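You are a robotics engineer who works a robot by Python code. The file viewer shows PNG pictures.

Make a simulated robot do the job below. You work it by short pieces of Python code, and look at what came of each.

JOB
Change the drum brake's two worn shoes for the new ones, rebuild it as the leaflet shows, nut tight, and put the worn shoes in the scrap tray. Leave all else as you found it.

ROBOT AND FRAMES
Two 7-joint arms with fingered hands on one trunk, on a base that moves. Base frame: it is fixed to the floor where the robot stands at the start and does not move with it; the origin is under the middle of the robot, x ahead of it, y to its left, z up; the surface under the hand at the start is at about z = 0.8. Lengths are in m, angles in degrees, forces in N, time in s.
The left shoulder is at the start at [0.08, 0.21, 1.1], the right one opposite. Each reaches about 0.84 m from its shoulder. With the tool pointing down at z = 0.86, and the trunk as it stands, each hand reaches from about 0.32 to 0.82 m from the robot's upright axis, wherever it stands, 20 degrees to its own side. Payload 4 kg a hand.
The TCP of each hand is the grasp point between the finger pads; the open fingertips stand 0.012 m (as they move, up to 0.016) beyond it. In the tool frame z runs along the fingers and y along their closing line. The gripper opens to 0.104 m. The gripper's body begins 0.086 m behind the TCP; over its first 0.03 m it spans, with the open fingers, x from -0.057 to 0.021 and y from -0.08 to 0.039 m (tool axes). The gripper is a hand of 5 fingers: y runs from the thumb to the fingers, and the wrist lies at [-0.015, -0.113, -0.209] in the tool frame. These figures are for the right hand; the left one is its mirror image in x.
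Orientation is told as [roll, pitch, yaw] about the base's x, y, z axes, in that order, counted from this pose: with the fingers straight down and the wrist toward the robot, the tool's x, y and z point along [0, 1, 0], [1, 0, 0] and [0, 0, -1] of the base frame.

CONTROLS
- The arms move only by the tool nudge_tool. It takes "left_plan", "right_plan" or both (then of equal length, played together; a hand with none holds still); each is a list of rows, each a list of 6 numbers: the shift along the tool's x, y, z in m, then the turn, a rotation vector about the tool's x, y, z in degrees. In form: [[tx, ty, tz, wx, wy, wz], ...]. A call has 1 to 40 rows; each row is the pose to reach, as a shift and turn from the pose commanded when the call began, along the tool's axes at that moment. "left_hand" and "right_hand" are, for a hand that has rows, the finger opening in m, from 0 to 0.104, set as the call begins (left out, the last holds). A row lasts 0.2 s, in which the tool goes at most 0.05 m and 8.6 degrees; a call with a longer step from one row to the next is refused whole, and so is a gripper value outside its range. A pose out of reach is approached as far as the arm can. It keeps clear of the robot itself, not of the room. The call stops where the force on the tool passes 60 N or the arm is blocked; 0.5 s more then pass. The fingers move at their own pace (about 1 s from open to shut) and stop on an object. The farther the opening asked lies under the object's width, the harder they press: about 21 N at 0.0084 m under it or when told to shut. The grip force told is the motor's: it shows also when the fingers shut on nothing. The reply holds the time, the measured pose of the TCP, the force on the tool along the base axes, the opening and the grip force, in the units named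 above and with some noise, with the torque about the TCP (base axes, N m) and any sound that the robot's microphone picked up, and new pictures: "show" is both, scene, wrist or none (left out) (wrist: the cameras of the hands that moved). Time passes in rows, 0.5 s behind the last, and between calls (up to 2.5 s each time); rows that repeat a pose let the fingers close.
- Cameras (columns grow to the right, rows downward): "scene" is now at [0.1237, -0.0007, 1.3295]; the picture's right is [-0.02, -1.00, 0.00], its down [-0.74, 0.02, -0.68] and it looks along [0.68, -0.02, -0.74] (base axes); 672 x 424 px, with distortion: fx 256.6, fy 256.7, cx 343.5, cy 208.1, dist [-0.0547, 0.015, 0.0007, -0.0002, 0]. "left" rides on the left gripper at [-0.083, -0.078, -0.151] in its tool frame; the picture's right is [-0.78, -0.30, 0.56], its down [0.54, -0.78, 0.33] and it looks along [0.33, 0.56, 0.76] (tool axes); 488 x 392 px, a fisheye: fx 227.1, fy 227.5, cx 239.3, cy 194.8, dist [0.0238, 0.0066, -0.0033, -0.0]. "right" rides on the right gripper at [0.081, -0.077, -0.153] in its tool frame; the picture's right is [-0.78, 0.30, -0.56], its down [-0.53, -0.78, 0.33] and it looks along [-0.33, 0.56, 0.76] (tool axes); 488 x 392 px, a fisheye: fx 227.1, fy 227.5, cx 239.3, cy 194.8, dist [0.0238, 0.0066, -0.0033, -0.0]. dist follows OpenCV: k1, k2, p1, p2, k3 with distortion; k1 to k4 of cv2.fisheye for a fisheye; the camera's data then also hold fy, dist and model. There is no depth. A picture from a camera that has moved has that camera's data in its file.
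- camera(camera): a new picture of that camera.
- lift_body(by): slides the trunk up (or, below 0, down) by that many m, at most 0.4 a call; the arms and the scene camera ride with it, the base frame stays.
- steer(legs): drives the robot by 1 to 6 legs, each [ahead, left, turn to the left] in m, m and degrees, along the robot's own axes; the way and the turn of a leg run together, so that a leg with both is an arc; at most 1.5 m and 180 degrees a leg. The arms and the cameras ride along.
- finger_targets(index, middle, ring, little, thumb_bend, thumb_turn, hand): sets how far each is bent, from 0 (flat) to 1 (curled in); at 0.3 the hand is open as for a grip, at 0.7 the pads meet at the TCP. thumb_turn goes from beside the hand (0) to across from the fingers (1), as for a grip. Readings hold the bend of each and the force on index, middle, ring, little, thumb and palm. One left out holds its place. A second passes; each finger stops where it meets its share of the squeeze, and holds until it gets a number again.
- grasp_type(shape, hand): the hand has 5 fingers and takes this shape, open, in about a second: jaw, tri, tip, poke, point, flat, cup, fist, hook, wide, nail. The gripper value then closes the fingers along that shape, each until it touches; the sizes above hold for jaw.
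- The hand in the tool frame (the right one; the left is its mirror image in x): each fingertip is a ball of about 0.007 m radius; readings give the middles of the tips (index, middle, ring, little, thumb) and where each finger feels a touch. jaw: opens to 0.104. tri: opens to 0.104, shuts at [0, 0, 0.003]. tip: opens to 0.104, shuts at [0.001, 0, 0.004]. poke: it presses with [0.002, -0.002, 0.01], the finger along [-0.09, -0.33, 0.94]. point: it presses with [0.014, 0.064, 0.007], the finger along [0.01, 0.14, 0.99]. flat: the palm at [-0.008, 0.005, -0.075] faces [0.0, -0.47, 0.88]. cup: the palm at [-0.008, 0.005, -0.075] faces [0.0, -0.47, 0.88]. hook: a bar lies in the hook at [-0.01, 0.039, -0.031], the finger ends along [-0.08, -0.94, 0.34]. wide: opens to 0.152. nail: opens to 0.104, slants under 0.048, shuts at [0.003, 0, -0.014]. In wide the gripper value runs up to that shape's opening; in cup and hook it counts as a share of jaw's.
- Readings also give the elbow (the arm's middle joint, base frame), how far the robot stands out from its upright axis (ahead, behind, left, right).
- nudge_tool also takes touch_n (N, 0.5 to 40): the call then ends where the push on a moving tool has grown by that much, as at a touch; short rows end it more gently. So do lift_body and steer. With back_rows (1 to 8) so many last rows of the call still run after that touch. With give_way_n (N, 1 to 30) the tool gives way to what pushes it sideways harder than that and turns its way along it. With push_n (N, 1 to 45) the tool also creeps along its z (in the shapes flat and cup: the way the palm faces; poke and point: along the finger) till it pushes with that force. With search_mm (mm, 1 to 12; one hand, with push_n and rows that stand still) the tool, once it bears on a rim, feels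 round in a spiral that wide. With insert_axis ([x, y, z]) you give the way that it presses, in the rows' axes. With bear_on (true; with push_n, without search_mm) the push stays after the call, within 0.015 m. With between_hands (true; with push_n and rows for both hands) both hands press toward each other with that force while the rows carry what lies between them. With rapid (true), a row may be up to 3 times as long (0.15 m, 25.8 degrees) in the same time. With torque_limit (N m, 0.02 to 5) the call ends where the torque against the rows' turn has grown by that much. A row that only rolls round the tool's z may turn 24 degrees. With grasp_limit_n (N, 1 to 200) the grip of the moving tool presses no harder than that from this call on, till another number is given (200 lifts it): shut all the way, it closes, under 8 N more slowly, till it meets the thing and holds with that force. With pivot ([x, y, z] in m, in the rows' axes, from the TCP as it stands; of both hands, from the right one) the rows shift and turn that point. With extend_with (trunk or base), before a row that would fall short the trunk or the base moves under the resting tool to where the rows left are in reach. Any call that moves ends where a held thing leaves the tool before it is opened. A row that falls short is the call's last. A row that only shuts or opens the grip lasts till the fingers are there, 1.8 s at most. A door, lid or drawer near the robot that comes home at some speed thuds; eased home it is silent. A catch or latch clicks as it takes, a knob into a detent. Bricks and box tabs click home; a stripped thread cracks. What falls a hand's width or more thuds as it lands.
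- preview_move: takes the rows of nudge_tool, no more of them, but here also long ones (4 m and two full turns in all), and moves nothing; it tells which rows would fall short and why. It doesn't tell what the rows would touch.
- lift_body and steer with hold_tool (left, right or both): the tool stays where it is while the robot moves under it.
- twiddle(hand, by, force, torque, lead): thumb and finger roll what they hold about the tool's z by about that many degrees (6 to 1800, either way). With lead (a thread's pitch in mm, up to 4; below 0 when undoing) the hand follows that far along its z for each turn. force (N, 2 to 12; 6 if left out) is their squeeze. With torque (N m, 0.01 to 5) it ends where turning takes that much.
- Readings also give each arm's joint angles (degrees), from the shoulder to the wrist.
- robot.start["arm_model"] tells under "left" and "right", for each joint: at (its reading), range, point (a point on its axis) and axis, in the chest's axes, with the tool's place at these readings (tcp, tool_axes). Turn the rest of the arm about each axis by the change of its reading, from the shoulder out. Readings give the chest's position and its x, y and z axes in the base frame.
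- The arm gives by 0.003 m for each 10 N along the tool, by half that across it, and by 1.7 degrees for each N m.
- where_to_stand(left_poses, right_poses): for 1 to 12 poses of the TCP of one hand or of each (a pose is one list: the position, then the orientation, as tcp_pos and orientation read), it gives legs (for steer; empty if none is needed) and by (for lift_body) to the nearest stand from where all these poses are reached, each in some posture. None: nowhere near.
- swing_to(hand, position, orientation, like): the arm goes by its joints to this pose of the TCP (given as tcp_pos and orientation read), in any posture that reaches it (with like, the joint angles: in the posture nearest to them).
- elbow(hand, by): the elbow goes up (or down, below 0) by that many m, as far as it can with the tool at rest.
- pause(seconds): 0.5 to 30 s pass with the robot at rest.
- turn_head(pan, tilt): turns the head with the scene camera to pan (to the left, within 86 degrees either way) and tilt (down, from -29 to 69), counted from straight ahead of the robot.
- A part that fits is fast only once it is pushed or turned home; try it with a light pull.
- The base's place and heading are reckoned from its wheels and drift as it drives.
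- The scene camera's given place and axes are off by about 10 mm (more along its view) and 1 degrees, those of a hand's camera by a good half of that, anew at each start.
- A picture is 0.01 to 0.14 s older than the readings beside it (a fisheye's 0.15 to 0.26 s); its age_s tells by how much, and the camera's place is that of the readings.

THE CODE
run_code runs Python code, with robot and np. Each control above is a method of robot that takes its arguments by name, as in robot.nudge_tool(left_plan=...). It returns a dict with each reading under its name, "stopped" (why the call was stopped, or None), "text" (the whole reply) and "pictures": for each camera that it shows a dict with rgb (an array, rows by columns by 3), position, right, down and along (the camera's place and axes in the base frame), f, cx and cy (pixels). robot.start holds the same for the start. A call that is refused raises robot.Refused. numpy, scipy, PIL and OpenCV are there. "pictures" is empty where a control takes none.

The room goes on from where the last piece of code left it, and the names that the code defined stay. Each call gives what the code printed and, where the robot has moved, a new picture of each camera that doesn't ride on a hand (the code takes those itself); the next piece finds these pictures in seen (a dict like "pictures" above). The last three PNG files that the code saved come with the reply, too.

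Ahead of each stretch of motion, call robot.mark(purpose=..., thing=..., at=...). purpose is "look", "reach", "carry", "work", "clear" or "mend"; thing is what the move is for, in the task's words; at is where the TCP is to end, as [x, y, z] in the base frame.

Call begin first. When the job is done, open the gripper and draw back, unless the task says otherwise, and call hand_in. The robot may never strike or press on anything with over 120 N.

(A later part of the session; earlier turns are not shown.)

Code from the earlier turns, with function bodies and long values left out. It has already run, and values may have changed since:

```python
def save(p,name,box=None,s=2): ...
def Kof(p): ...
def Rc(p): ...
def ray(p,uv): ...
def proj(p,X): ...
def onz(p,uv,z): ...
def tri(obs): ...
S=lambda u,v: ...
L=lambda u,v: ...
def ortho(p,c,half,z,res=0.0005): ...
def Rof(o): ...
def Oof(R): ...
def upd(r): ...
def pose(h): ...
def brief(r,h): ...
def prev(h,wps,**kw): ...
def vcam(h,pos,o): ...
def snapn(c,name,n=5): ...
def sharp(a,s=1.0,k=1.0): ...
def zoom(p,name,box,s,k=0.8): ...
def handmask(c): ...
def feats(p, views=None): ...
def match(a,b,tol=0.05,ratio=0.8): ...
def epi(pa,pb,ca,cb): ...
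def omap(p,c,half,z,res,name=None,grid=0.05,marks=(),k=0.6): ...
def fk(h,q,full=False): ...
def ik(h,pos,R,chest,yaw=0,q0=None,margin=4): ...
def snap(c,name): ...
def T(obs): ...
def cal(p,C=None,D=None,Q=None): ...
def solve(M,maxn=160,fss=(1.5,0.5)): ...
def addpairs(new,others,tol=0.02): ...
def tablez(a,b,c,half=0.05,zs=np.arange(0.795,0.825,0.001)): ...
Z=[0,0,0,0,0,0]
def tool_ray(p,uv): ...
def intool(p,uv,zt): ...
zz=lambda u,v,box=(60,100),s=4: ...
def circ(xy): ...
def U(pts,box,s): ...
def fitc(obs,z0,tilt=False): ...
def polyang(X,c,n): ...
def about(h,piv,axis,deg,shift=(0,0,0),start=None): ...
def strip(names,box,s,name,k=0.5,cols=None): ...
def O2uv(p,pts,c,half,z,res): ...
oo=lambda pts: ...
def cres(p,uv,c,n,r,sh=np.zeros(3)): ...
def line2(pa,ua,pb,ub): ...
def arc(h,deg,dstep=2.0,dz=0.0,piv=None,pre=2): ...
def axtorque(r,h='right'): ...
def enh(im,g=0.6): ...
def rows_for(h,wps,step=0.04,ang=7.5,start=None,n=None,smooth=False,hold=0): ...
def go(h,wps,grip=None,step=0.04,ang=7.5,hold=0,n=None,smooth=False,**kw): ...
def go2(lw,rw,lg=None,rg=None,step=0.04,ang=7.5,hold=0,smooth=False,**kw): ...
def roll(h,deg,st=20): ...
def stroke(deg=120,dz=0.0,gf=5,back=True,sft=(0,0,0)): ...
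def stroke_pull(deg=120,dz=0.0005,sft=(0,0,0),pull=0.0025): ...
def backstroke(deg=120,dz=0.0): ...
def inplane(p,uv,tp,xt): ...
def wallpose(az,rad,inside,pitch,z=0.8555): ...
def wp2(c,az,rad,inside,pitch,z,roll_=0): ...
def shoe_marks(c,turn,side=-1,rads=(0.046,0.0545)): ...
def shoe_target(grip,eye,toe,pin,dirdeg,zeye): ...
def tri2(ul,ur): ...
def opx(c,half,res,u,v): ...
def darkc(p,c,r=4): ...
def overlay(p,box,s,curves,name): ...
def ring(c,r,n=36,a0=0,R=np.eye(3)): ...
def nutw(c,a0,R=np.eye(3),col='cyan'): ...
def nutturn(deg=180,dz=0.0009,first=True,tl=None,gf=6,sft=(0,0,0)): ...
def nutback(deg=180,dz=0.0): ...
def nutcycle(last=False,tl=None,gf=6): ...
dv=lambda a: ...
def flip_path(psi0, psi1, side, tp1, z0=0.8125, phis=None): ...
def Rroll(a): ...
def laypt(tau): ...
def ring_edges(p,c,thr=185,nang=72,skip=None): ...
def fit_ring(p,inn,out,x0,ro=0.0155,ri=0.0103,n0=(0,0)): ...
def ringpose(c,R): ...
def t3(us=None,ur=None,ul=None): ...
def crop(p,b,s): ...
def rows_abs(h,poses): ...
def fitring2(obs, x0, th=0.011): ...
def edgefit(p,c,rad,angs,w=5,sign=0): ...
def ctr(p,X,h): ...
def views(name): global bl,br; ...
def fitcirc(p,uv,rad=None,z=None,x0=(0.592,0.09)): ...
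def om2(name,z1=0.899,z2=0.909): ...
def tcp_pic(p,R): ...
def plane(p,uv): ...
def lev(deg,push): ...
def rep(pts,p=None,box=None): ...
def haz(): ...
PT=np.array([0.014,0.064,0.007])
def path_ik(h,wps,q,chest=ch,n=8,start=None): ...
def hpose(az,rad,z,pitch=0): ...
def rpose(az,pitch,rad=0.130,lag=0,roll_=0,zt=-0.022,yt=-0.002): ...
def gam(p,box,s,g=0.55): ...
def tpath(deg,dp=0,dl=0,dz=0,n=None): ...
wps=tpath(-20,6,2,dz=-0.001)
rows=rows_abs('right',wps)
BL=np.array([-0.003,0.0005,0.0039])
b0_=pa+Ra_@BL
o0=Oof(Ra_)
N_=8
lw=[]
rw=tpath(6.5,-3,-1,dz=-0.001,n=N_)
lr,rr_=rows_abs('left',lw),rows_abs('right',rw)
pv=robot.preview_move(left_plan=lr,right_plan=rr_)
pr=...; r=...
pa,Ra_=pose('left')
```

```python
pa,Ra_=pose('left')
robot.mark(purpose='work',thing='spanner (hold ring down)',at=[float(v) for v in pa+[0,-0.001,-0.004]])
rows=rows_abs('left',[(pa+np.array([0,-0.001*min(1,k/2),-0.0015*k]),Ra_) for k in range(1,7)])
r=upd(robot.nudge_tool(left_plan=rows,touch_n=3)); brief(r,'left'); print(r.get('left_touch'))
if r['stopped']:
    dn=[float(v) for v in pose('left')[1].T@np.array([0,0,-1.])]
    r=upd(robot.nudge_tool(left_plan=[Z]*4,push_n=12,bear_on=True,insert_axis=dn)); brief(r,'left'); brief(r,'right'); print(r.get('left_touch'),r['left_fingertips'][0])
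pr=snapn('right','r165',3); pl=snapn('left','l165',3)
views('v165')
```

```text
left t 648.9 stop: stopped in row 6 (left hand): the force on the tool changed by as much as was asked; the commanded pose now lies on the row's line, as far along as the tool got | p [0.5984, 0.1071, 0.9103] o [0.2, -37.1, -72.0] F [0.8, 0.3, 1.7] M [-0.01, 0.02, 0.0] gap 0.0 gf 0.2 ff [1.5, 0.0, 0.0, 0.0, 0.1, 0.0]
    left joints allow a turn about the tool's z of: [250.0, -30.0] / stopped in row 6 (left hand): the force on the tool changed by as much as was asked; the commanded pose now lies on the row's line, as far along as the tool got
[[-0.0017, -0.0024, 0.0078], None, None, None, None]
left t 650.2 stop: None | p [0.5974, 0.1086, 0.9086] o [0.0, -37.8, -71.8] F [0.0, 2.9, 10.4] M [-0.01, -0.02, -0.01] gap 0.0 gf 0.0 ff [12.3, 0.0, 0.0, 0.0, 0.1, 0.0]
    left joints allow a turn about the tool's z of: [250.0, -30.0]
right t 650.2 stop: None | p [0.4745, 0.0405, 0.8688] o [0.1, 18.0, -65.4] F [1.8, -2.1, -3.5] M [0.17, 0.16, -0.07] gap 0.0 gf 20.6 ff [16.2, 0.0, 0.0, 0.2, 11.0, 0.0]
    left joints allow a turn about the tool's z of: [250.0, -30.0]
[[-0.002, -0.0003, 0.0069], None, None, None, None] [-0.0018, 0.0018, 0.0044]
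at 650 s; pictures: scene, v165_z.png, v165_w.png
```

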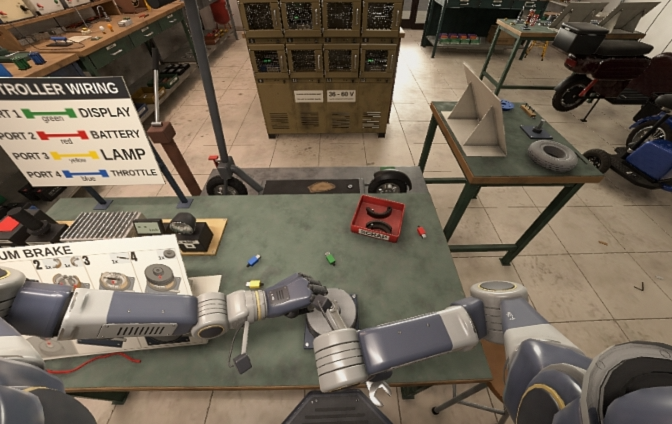

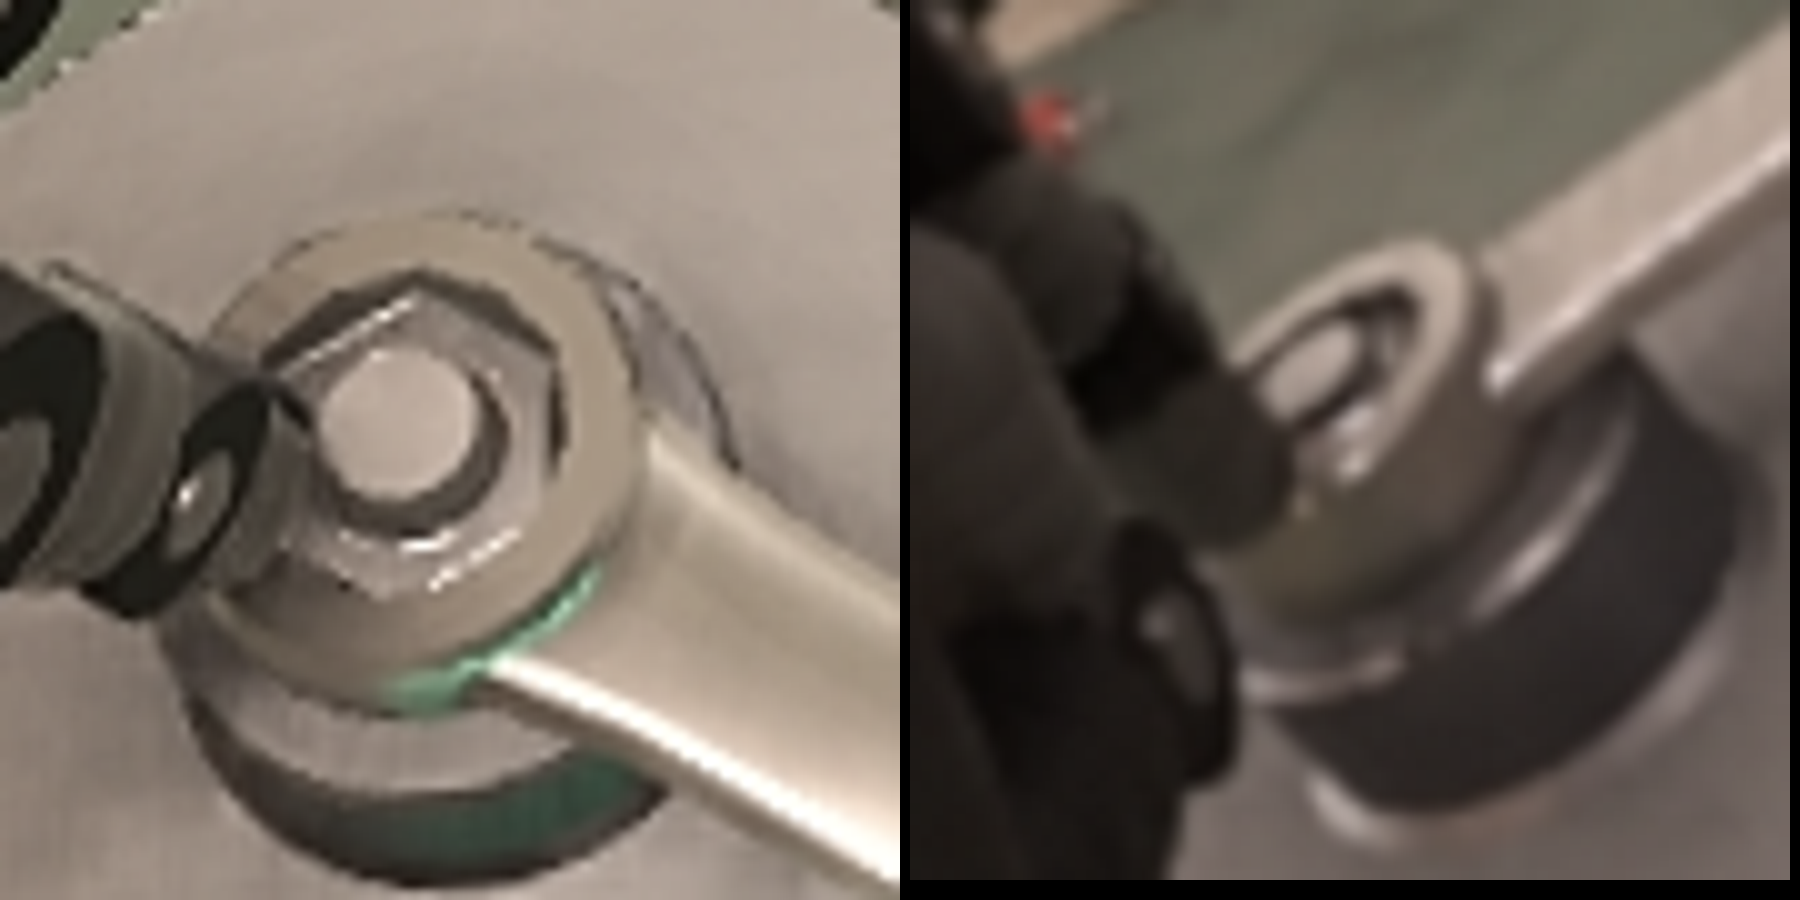

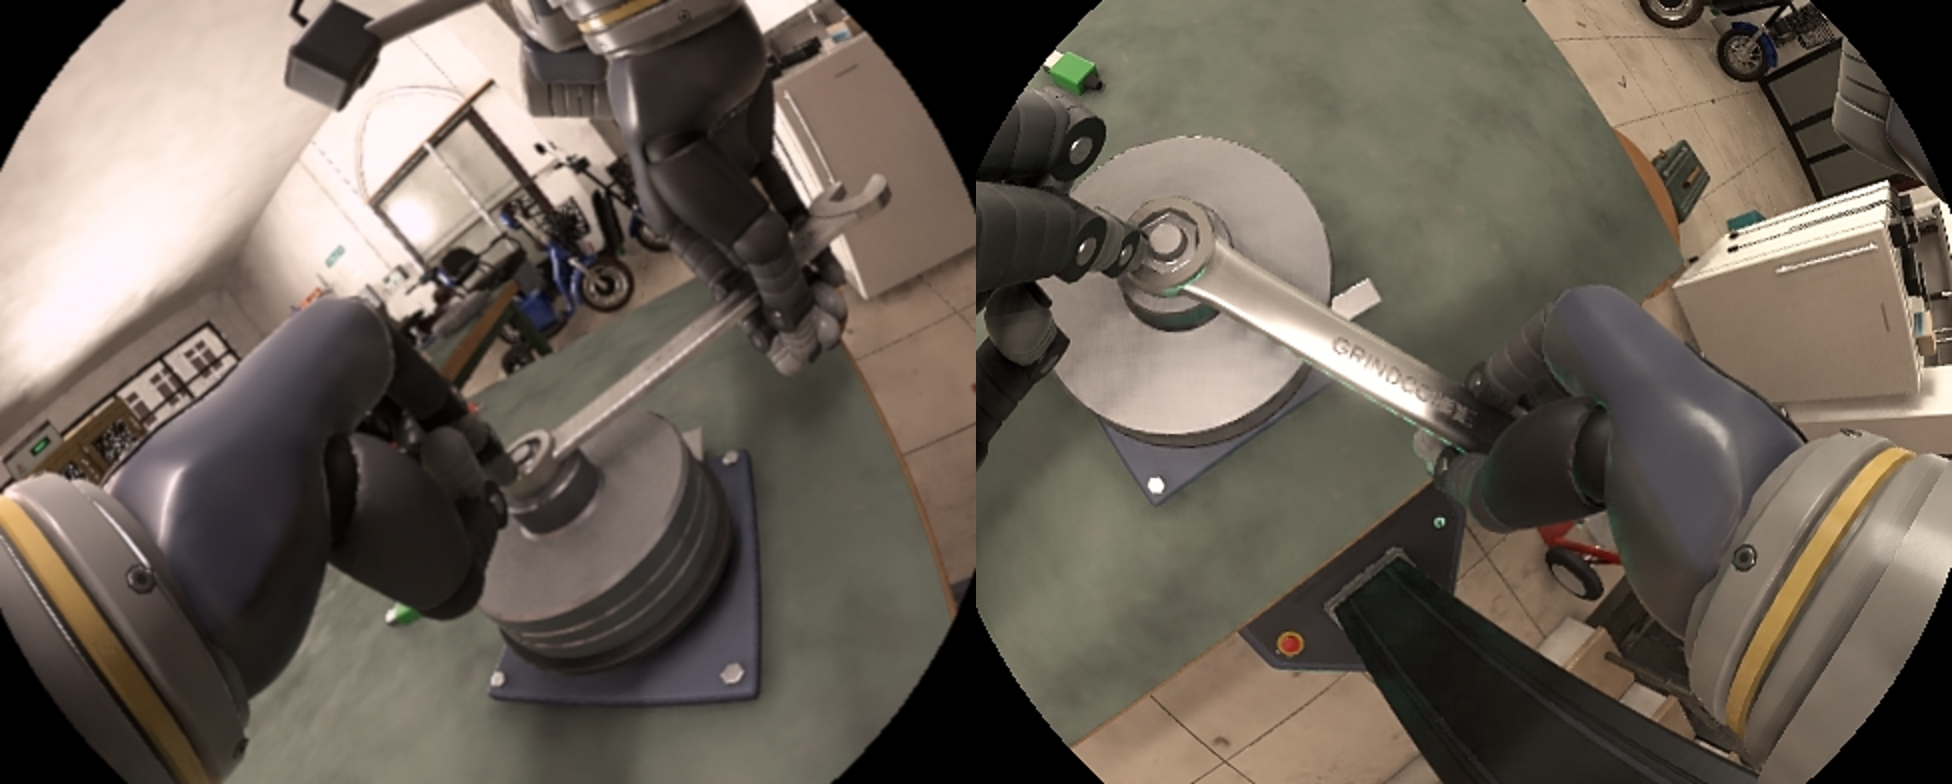

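```python
pa,Ra_=pose('right')
robot.mark(purpose='clear',thing='spanner',at=[float(v) for v in pa+[0,0,0.06]])
r=upd(robot.nudge_tool(right_plan=[Z]*4,right_hand=0.014)); brief(r,'right'); brief(r,'left'); print(r.get('right_touch'),r['right_fingertips'])
pr=snapn('right','r166',3); pl=snapn('left','l166',3)
views('v166')
```

```text
right t 653.7 stop: None | p [0.4746, 0.0389, 0.8687] o [0.2, 17.6, -64.9] F [1.1, -0.2, -0.2] M [0.02, 0.0, 0.04] gap 0.0142 gf 0.0 ff [0.0, 0.0, 0.1, 0.9, 0.0, 0.0]
    right joints allow a turn about the tool's z of: [0.0, -50.0]
left t 653.7 stop: None | p [0.5973, 0.1082, 0.9085] o [-0.1, -37.8, -71.9] F [-0.1, 2.1, 10.6] M [0.0, 0.03, -0.02] gap 0.0 gf 0.2 ff [11.5, 0.0, 0.0, 0.0, 0.0, 0.0]
    right joints allow a turn about the tool's z of: [0.0, -50.0]
[None, None, None, [-0.0505, 0.0207, -0.0328], None] [[0.0064, 0.0138, 0.0043], [-0.0113, 0.0143, 0.0039], [-0.0268, 0.0147, -0.0003], [-0.0414, 0.0165, -0.0119], [-0.0001, -0.0143, 0.0031]]
at 654 s; pictures: scene, v166_z.png, v166_w.png
```

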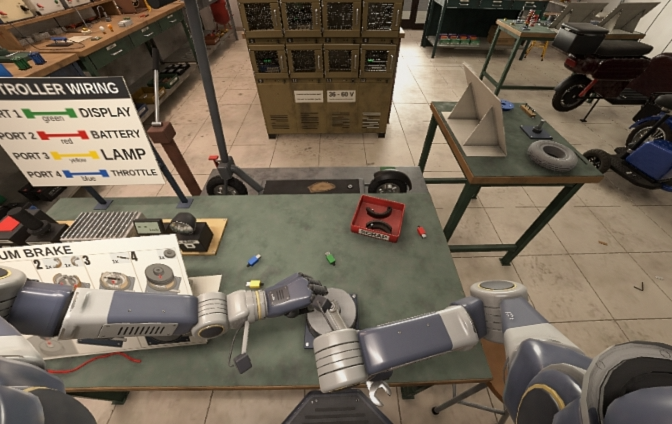

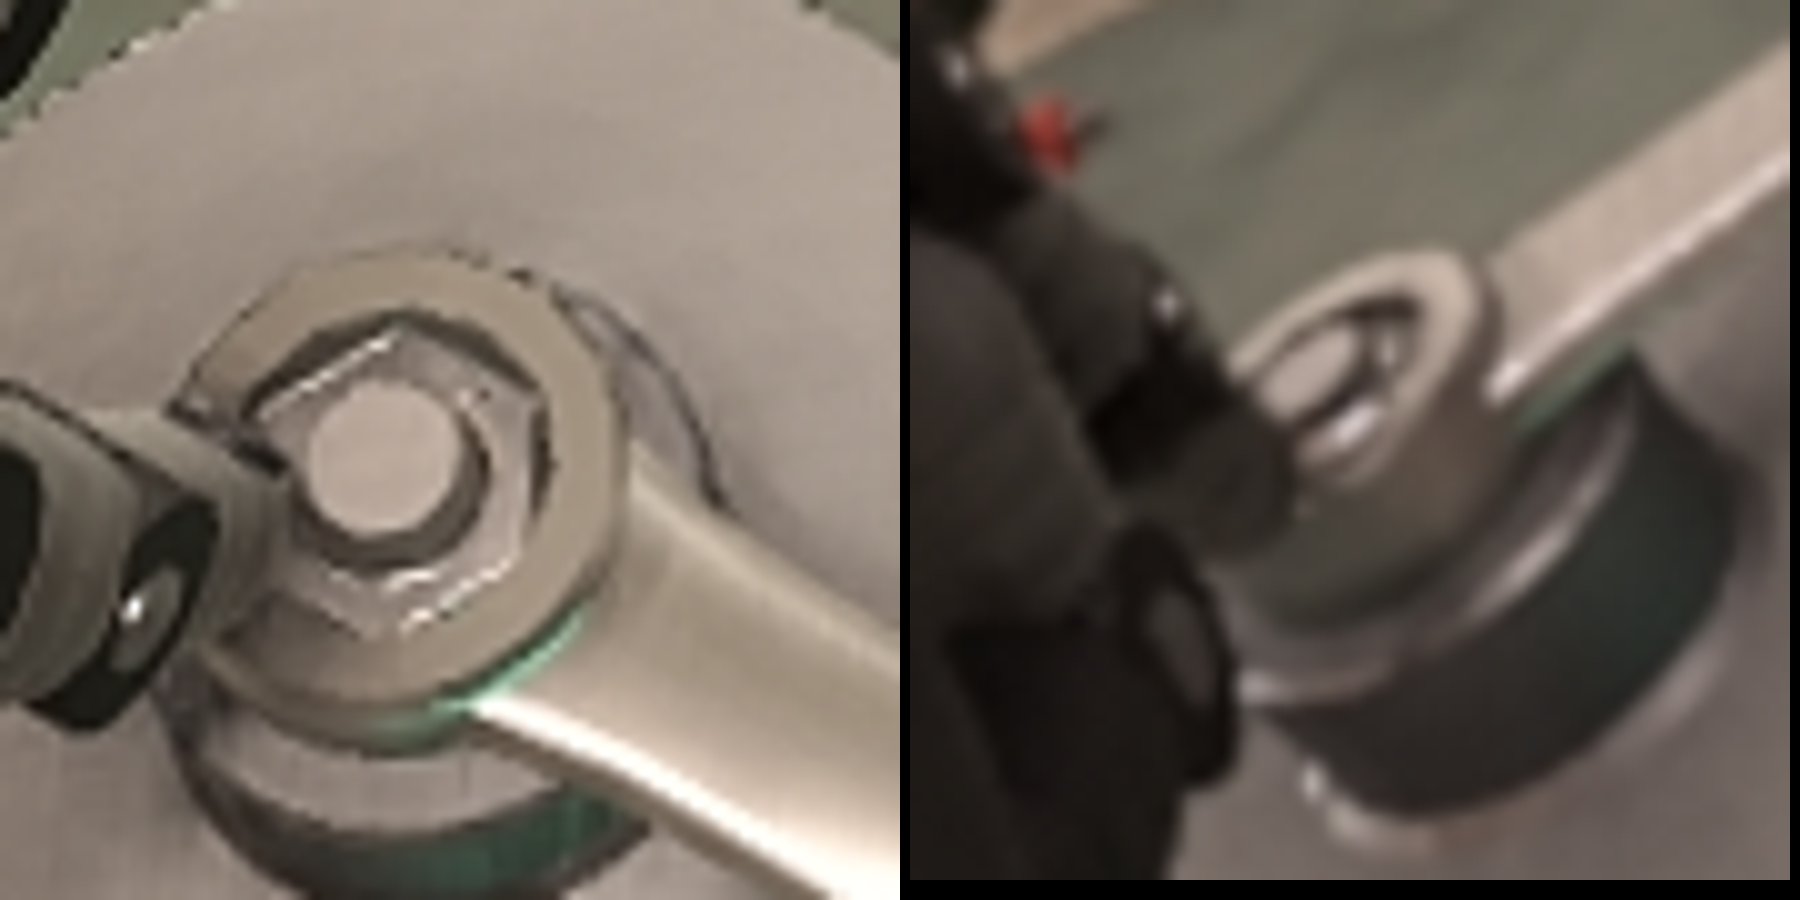

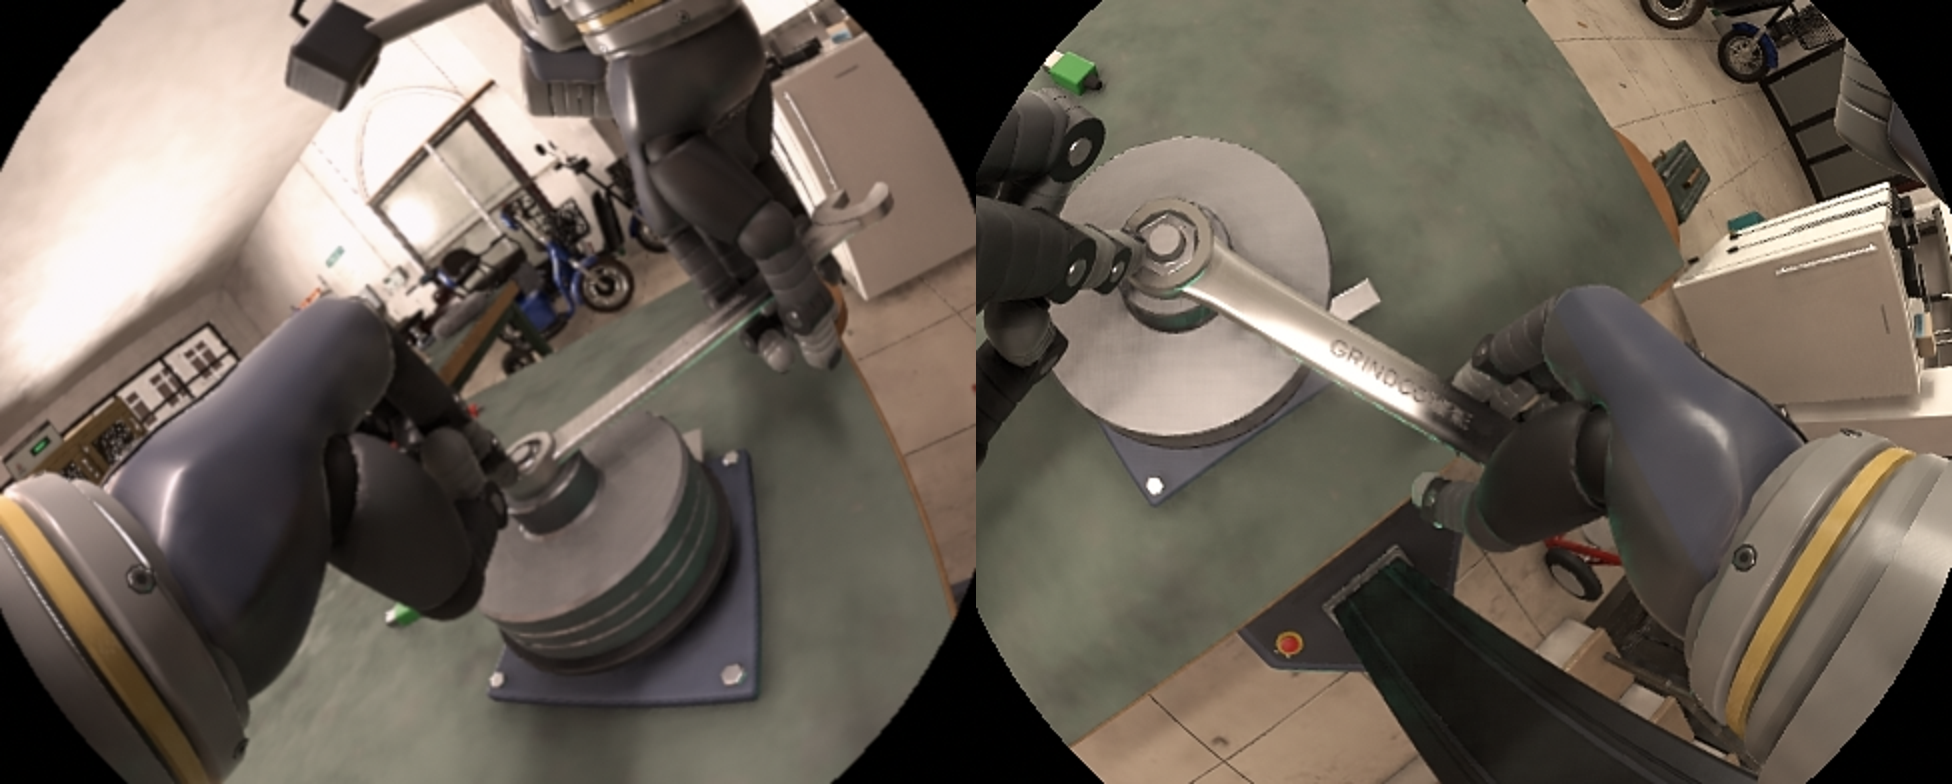

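```python
pa,Ra_=pose('right')
w1_=(pa+Ra_@np.array([0,0.002,-0.012]),Ra_); w2_=(pa+Ra_@np.array([0,0.002,-0.062]),Ra_)
wps=[w1_,w2_,((0.53,-0.02,0.965),(0,8,-25)),((0.60,-0.04,0.975),(0,0,40))]
rows=rows_abs('right',[(pa+Ra_@np.array([0,0.001*k,-0.003*k]),Ra_) for k in (1,2)])
rest=rows_for('right',wps,step=0.025,ang=8,smooth=True)
rows=rows+[q for q in rest if q[2]<-0.007 or abs(q[5])>1]
print(len(rows)); print(np.round(rows[:6],3))
pv=robot.preview_move(right_plan=rows); print(pv['text'][:400])
Rp_=Rof((0,-10,120)); tipT=np.array([0.604,0.086,0.918]); print(tipT-Rp_@PT)
```

```text
20
[[ 0.     0.001 -0.003  0.     0.     0.   ]
 [ 0.     0.002 -0.006  0.     0.     0.   ]
 [-0.     0.002 -0.018 -0.     0.     0.   ]
 [ 0.     0.002 -0.037 -0.     0.     0.   ]
 [-0.     0.002 -0.062 -0.     0.     0.   ]
 [ 0.005  0.01  -0.072 -1.726 -1.707 -7.359]]
right hand would fall short: row 5, 17 (row 5: joint 6, 7 at its end (1 is at the shoulder); short by 0.013 m and 0.0 degrees; another posture of the arm reaches the last pose; with extend_with the robot looks for a place from which the rows are in reach)
right fingertips at the last pose, as now bent (base frame): [[0.605, -0.026, 0.97], [0.616, -0.039, 0.97], [0.627, -0.05, 0.974], [0.637, -0.06
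[0.6482 0.0374 0.9138]
at 654 s; pictures: scene
```

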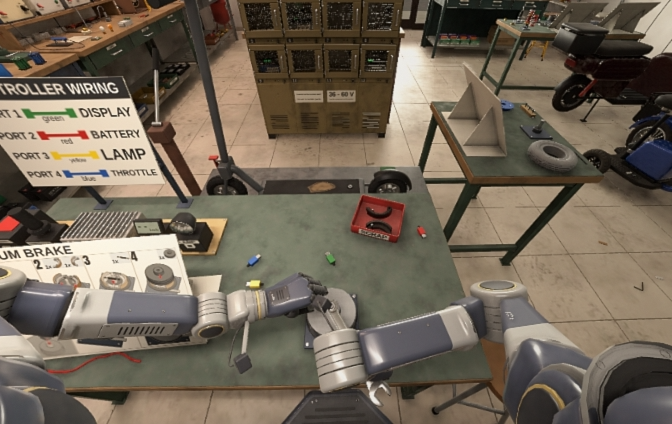

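```python
pa,Ra_=pose('right'); o0=Oof(Ra_)
def mk_(dp,dy,mid,end):
    w1_=(pa+Ra_@np.array([0,0.002,-0.008]),Ra_); w2_=(pa+Ra_@np.array([0,0.003,-0.060]),Rof(o0+[0,dp,dy]))
    first=rows_abs('right',[(pa+Ra_@np.array([0,0.001*k,-0.003*k]),Ra_) for k in (1,2)])
    rest=rows_for('right',[w1_,w2_,mid,end],step=0.022,ang=8,smooth=True)
    return first+[q for q in rest if q[2]<-0.007 or abs(q[5])>1]
for dp,dy,mid,end in [(6,6,((0.54,-0.01,0.955),(0,14,-20)),((0.62,-0.03,0.965),(0,0,45))),(8,8,((0.55,-0.02,0.955),(0,14,-20)),((0.63,-0.03,0.96),(0,0,50)))]:
    rows=mk_(dp,dy,mid,end)
    pv=robot.preview_move(right_plan=rows); print(len(rows),pv['text'][:300].split('\n')[0])
```

```text
21 every row is in reach
21 right hand would fall short: row 20 (row 20: the arm would meet the robot's body; short by 0.004 m and 3.0 degrees; another posture of the arm reaches the last pose; with extend_with the robot looks for a place from which the rows are in reach)
at 654 s; pictures: scene
```

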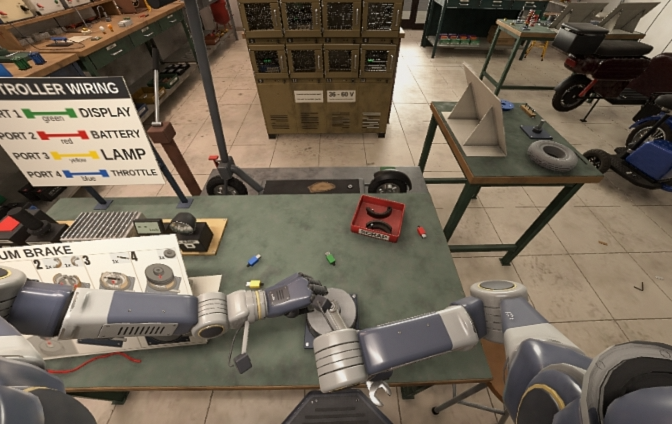

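```python
rows=mk_(6,6,((0.54,-0.01,0.955),(0,14,-20)),((0.62,-0.03,0.965),(0,0,45)))
for oo_ in [(0,-10,120),(0,-15,120),(0,-20,115),(0,-20,100)]:
    Rp_=Rof(oo_); tipT=np.array([0.604,0.086,0.918]); fin=(tipT-Rp_@PT,Rp_); fin2=(fin[0]+[0,0,-0.018],Rp_)
    more=rows_abs('right',[((0.645,0.0,0.95),Rof((0,oo_[1]/2,80))),fin,fin2])
    pv=robot.preview_move(right_plan=rows+more); print(oo_,fin[0],pv['text'][:300].split('\n')[0])
```

```text
(0, -10, 120) [0.6482 0.0374 0.9138] right hand would fall short: row 22, 23, 24 (row 22: the arm would meet the robot's body; short by 0.04 m and 35.0 degrees; another posture of the arm reaches the last pose; with extend_with the robot looks for a place from which the rows are in reach)
(0, -15, 120) [0.6479 0.0379 0.9082] right hand would fall short: row 22, 23, 24 (row 22: the arm would meet the robot's body; short by 0.038 m and 33.0 degrees; another posture of the arm reaches the last pose; with extend_with the robot looks for a place from which the rows are in reach)
(0, -20, 115) [0.6431 0.0352 0.9027] right hand would fall short: row 22 (row 22: the arm would meet the robot's body; short by 0.037 m and 33.0 degrees; another posture of the arm reaches the last pose; with extend_with the robot looks for a place from which the rows are in reach)
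(0, -20, 100) [0.6286 0.0268 0.9027] right hand would fall short: row 22 (row 22: the arm would meet the robot's body; short by 0.037 m and 33.0 degrees; another posture of the arm reaches the last pose; with extend_with the robot looks for a place from which the rows are in reach)
at 654 s; pictures: scene
```

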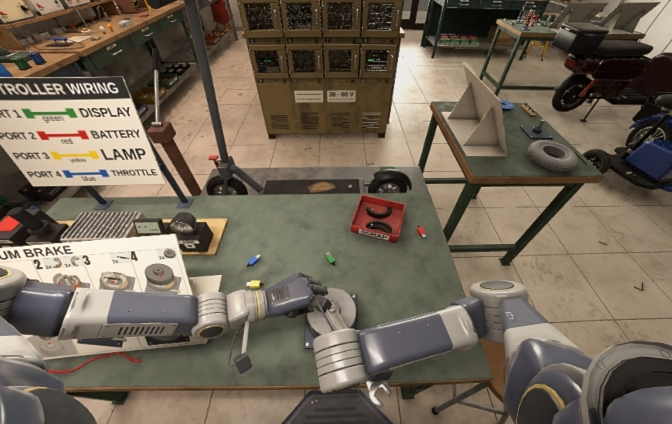

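```python
pa,Ra_=pose('right'); o0=Oof(Ra_)
w1_=(pa+Ra_@np.array([0,0.002,-0.008]),Ra_); w2_=(pa+Ra_@np.array([0,0.003,-0.060]),Rof(o0+[0,6,6]))
for oo_ in [(0,-15,120),(0,-20,110)]:
  Rp_=Rof(oo_); tipT=np.array([0.604,0.086,0.918]); fin=(tipT-Rp_@PT,Rp_); fin2=(fin[0]+[0,0,-0.018],Rp_)
  for mids in [[((0.54,-0.01,0.955),(0,14,-20)),((0.62,-0.03,0.955),(0,-10,30)),((0.64,0.0,0.94),(0,-18,80))],
             [((0.54,-0.01,0.955),(0,14,-20)),((0.64,-0.04,0.95),(0,-15,30)),((0.66,-0.01,0.93),(0,-25,80))],
             [((0.55,-0.04,0.95),(0,14,-20)),((0.62,-0.03,0.97),(0,0,55))],
             [((0.54,-0.01,0.955),(0,14,-20)),((0.66,-0.06,0.93),(0,0,30)),((0.68,-0.02,0.92),(0,-10,80))]]:
    ps_=[w1_,w2_]+[(np.array(a),Rof(b)) for a,b in mids]+[fin,fin2]
    pv=robot.preview_move(right_plan=rows_abs('right',ps_)); print(oo_,pv['text'][:200].split('\n')[0])
```

```text
(0, -15, 120) right hand would fall short: row 6, 7 (row 6: joint 6, 7 at its end (1 is at the shoulder); short by 0.022 m and 140.0 degrees; another posture of the arm reaches the last pose; with extend_with the r
(0, -15, 120) right hand would fall short: row 6, 7 (row 6: joint 6, 7 at its end (1 is at the shoulder); short by 0.024 m and 143.0 degrees; another posture of the arm reaches the last pose; with extend_with the r
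(0, -15, 120) right hand would fall short: row 5, 6 (row 5: joint 6, 7 at its end (1 is at the shoulder); short by 0.013 m and 38.0 degrees; another posture of the arm reaches the last pose; with extend_with the ro
(0, -15, 120) right hand would fall short: row 6, 7 (row 6: joint 3, 7 at its end (1 is at the shoulder); short by 0.023 m and 102.0 degrees; another posture of the arm reaches the last pose; with extend_with the r
(0, -20, 110) every row is in reach
(0, -20, 110) every row is in reach
(0, -20, 110) every row is in reach
(0, -20, 110) every row is in reach
at 654 s; pictures: scene
```

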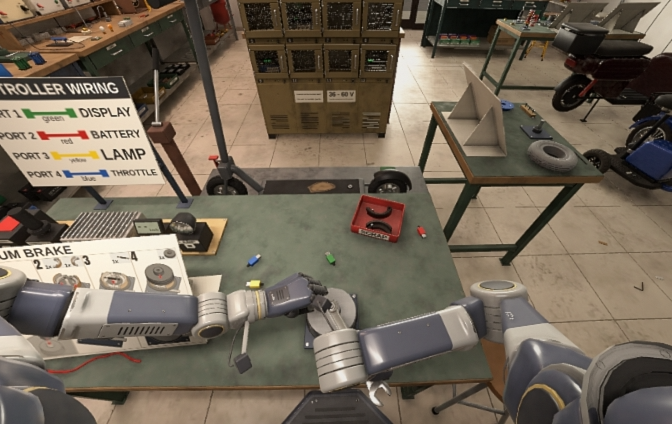

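```python
rows=mk_(6,6,((0.54,-0.01,0.955),(0,14,-20)),((0.62,-0.03,0.96),(0,-10,30)))
pv=robot.preview_move(right_plan=rows); print(len(rows),pv['text'][:200].split('\n')[0])
if pv['text'].startswith('every'):
    robot.mark(purpose='clear',thing='spanner',at=[0.62,-0.03,0.96])
    r=upd(robot.nudge_tool(right_plan=rows,right_hand=0.06)); brief(r,'right'); brief(r,'left'); print(r['left_fingertips'][0],r.get('left_touch'),r['right_joint angles'])
    if not r['stopped']:
        robot.mark(purpose='reach',thing='spanner (hold ring down)',at=[0.638,0.032,0.903])
        r=upd(robot.grasp_type(shape='point',hand='right')); brief(r,'right'); print(r['right_fingertips'])
    ps=snapn('scene','s167',2); pr=snapn('right','r167',3); pl=snapn('left','l167',3)
    views('v167')
```

```text
19 every row is in reach
right t 657.9 stop: None | p [0.6184, -0.0301, 0.9596] o [-0.1, -9.9, 30.1] F [-0.6, 0.6, -0.2] M [0.0, 0.01, 0.0] gap 0.0586 gf 0.0 ff [0.1, 0.0, 0.0, 0.1, 0.1, 0.0]
    right joints allow a turn about the tool's z of: [70.0, -20.0]
left t 657.9 stop: None | p [0.5975, 0.1086, 0.9082] o [0.0, -37.8, -71.8] F [-0.7, 4.6, 12.8] M [-0.06, 0.04, -0.01] gap 0.0 gf 0.1 ff [13.9, 0.1, 0.1, 0.0, 0.1, 0.1]
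    right joints allow a turn about the tool's z of: [70.0, -20.0]
[-0.0022, 0.0031, 0.004] [[-0.0012, 0.0012, 0.0083], None, None, None, None] [59.2, 91.4, -132.2, 132.1, 1.2, -41.7, 90.5]
right t 659.5 stop: None | p [0.6184, -0.0297, 0.9597] o [0.0, -9.9, 29.9] F [-0.3, 0.3, 0.4] M [-0.01, -0.03, -0.01] gap 0.0 gf 0.0 ff [0.1, 0.0, 0.0, 0.1, 0.0, 0.0]
[[0.0125, 0.0635, -0.0009], [-0.0096, -0.0084, -0.0519], [-0.0252, -0.0104, -0.0594], [-0.0383, -0.0114, -0.0629], [0.0182, 0.0333, -0.0269]]
at 660 s; pictures: scene, v167_z.png, v167_w.png
```

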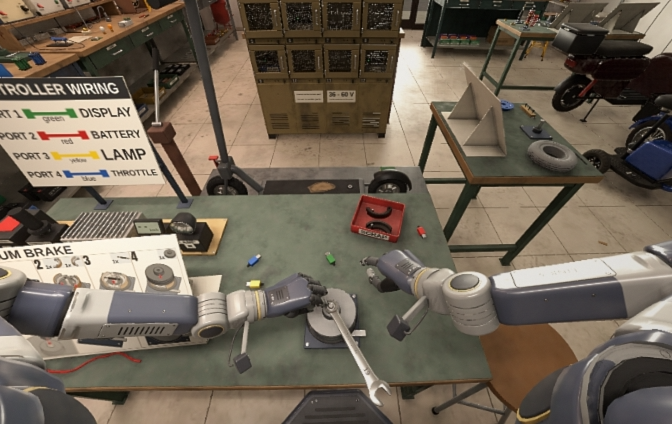

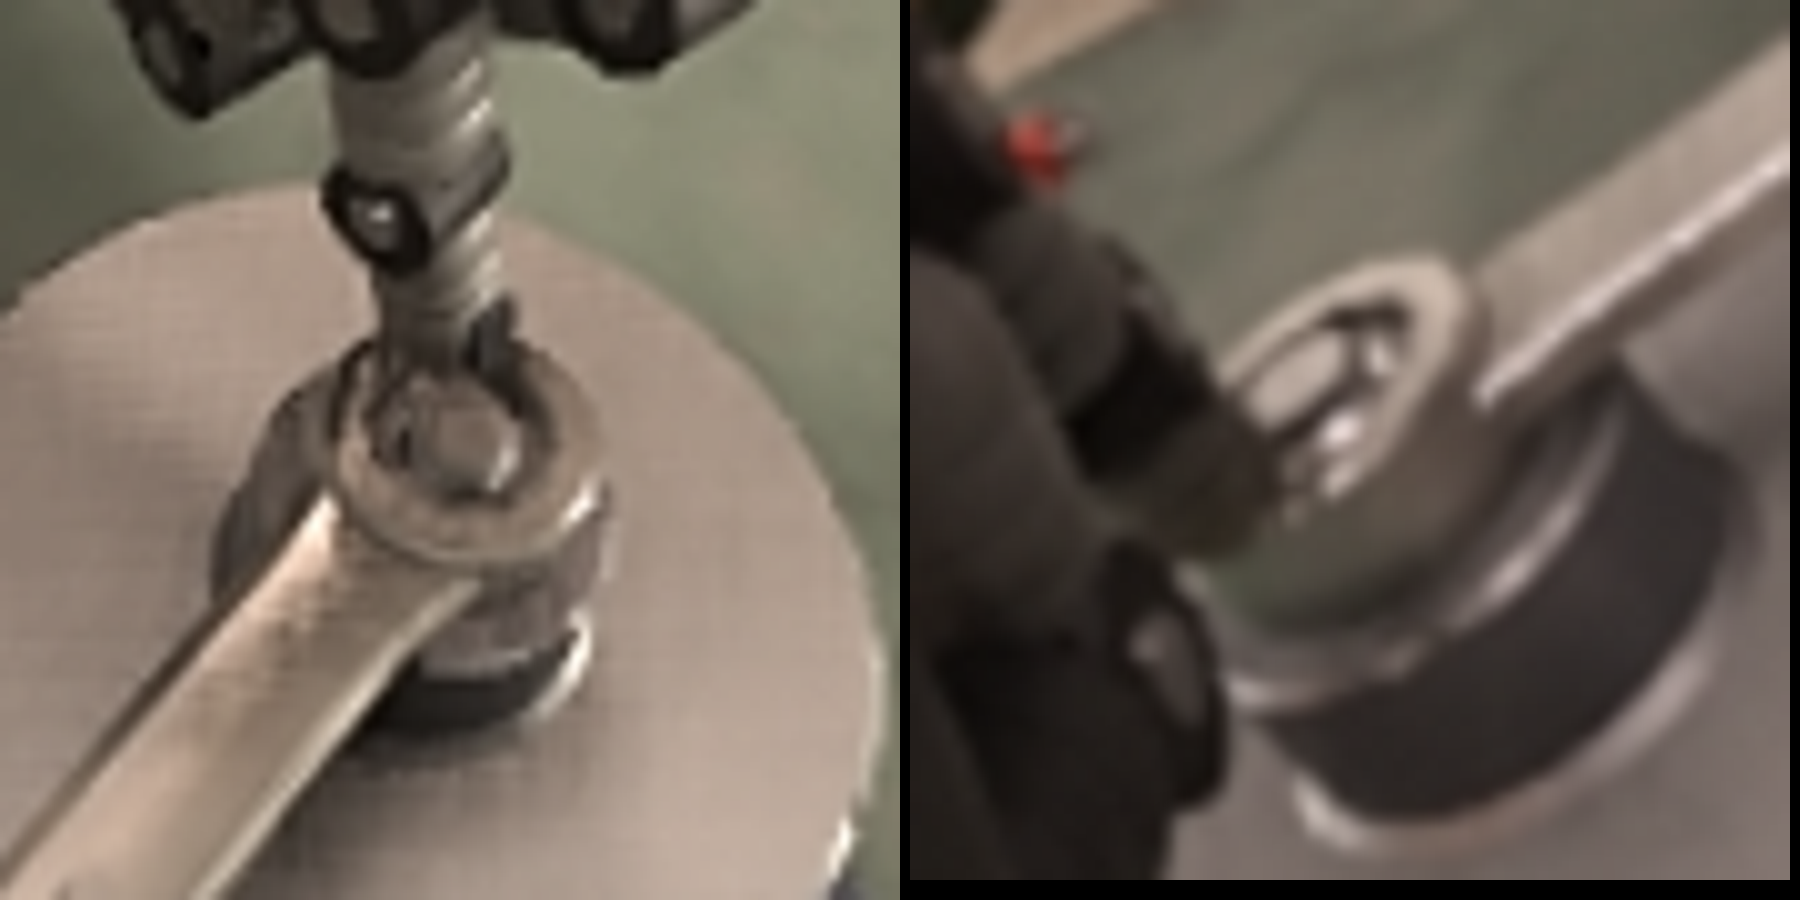

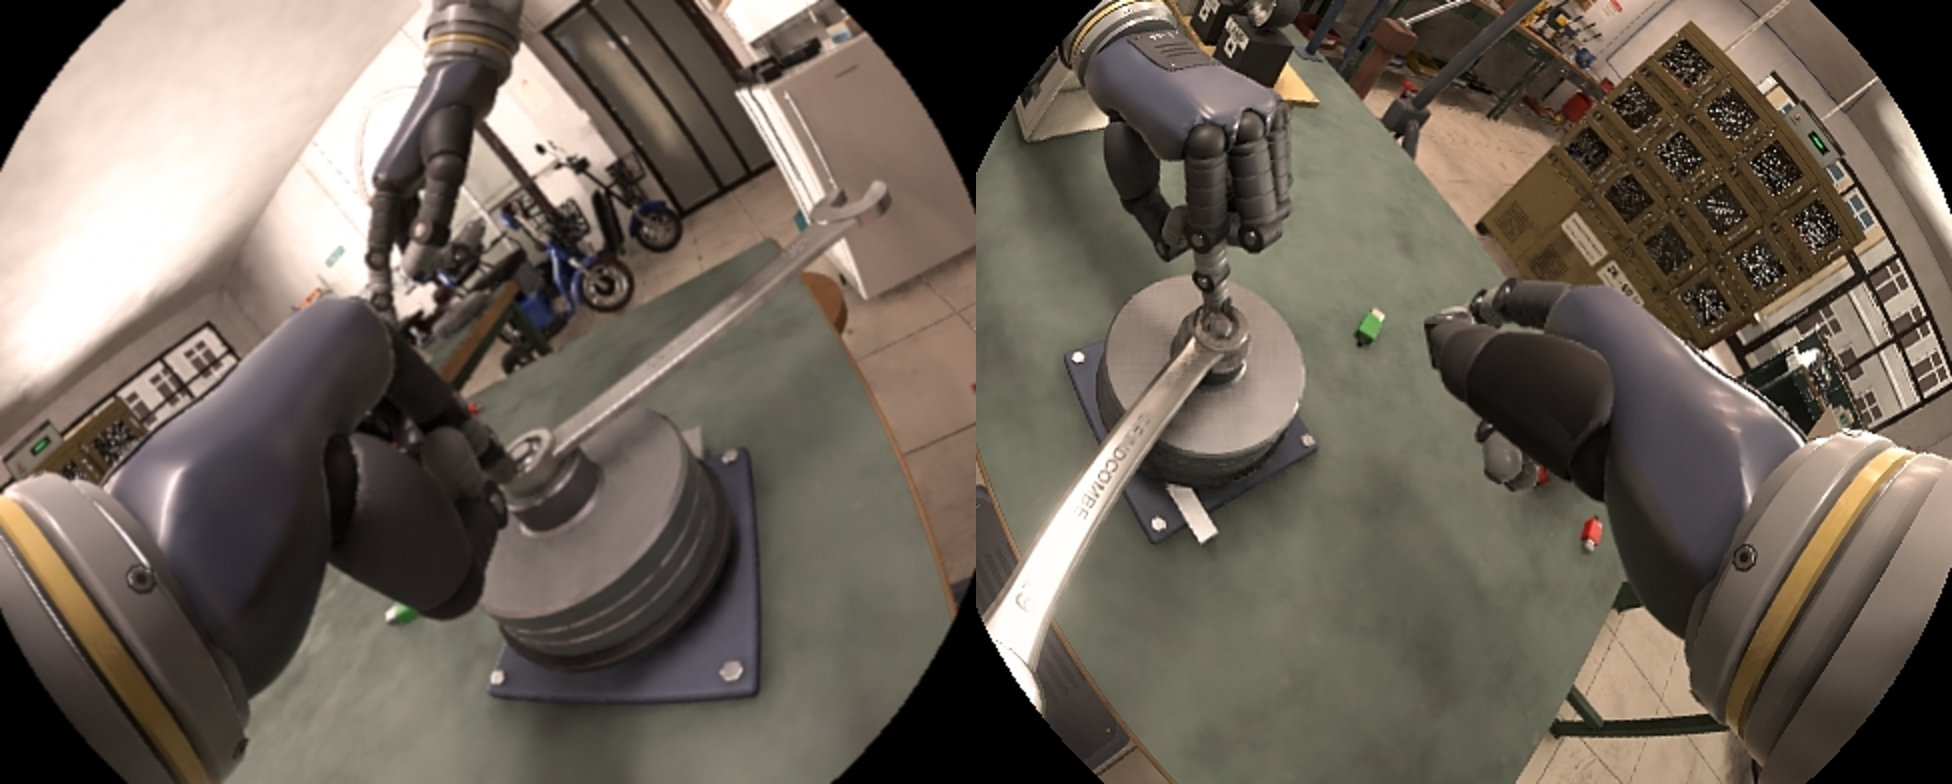

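```python
BR=np.array([0.0125,0.0635,-0.0009]); Rp_=Rof((0,-20,110))
bt=np.array([0.6053,0.0865,0.9165])
wps=[((0.635,0.0,0.935),(0,-18,80)),(bt+[0.003,-0.008,0.012]-Rp_@BR,Rp_),(bt-Rp_@BR,Rp_)]
rows=rows_for('right',wps,step=0.015,ang=8,smooth=True)
pv=robot.preview_move(right_plan=rows); print(len(rows),pv['text'][:400])
if pv['text'].startswith('every'):
    robot.mark(purpose='reach',thing='spanner (hold ring down)',at=[float(v) for v in wps[-1][0]])
    r=upd(robot.nudge_tool(right_plan=rows)); brief(r,'right'); brief(r,'left'); print(r['left_fingertips'][0],r.get('left_touch'),r['right_joint angles'])
    ps=snapn('scene','s168',2); pr=snapn('right','r168',3); pl=snapn('left','l168',3)
    views('v168')
    pa,Ra_=pose('right'); print(pa+Ra_@np.array(r['right_fingertips'][0]))
```

```text
15 every row is in reach
right fingertips at the last pose, as now bent (base frame): [[0.605, 0.087, 0.915], [0.655, 0.015, 0.939], [0.671, 0.016, 0.946], [0.684, 0.019, 0.948], [0.613, 0.05, 0.93]]
right t 663.0 stop: None | p [0.6357, 0.0337, 0.8937] o [0.1, -20.0, 109.9] F [-0.4, 0.2, -0.3] M [0.03, 0.02, -0.01] gap 0.0 gf 0.0 ff [0.0, 0.1, 0.0, 0.0, 0.1, 0.0]
    right joints allow a turn about the tool's z of: [220.0, -250.0]
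left t 663.0 stop: None | p [0.5981, 0.1073, 0.9072] o [0.1, -37.8, -71.8] F [1.1, 2.3, 12.0] M [-0.05, 0.0, 0.02] gap 0.0 gf 0.2 ff [12.6, 0.0, 0.1, 0.1, 0.0, 0.0]
    right joints allow a turn about the tool's z of: [220.0, -250.0]
[-0.002, 0.0025, 0.0041] [[-0.0016, 0.0017, 0.0073], None, None, None, None] [38.8, 80.3, -125.7, 79.4, -20.7, 52.3, 66.6]
[0.6037 0.0853 0.9163]
at 663 s; pictures: scene, v168_z.png, v168_w.png
```

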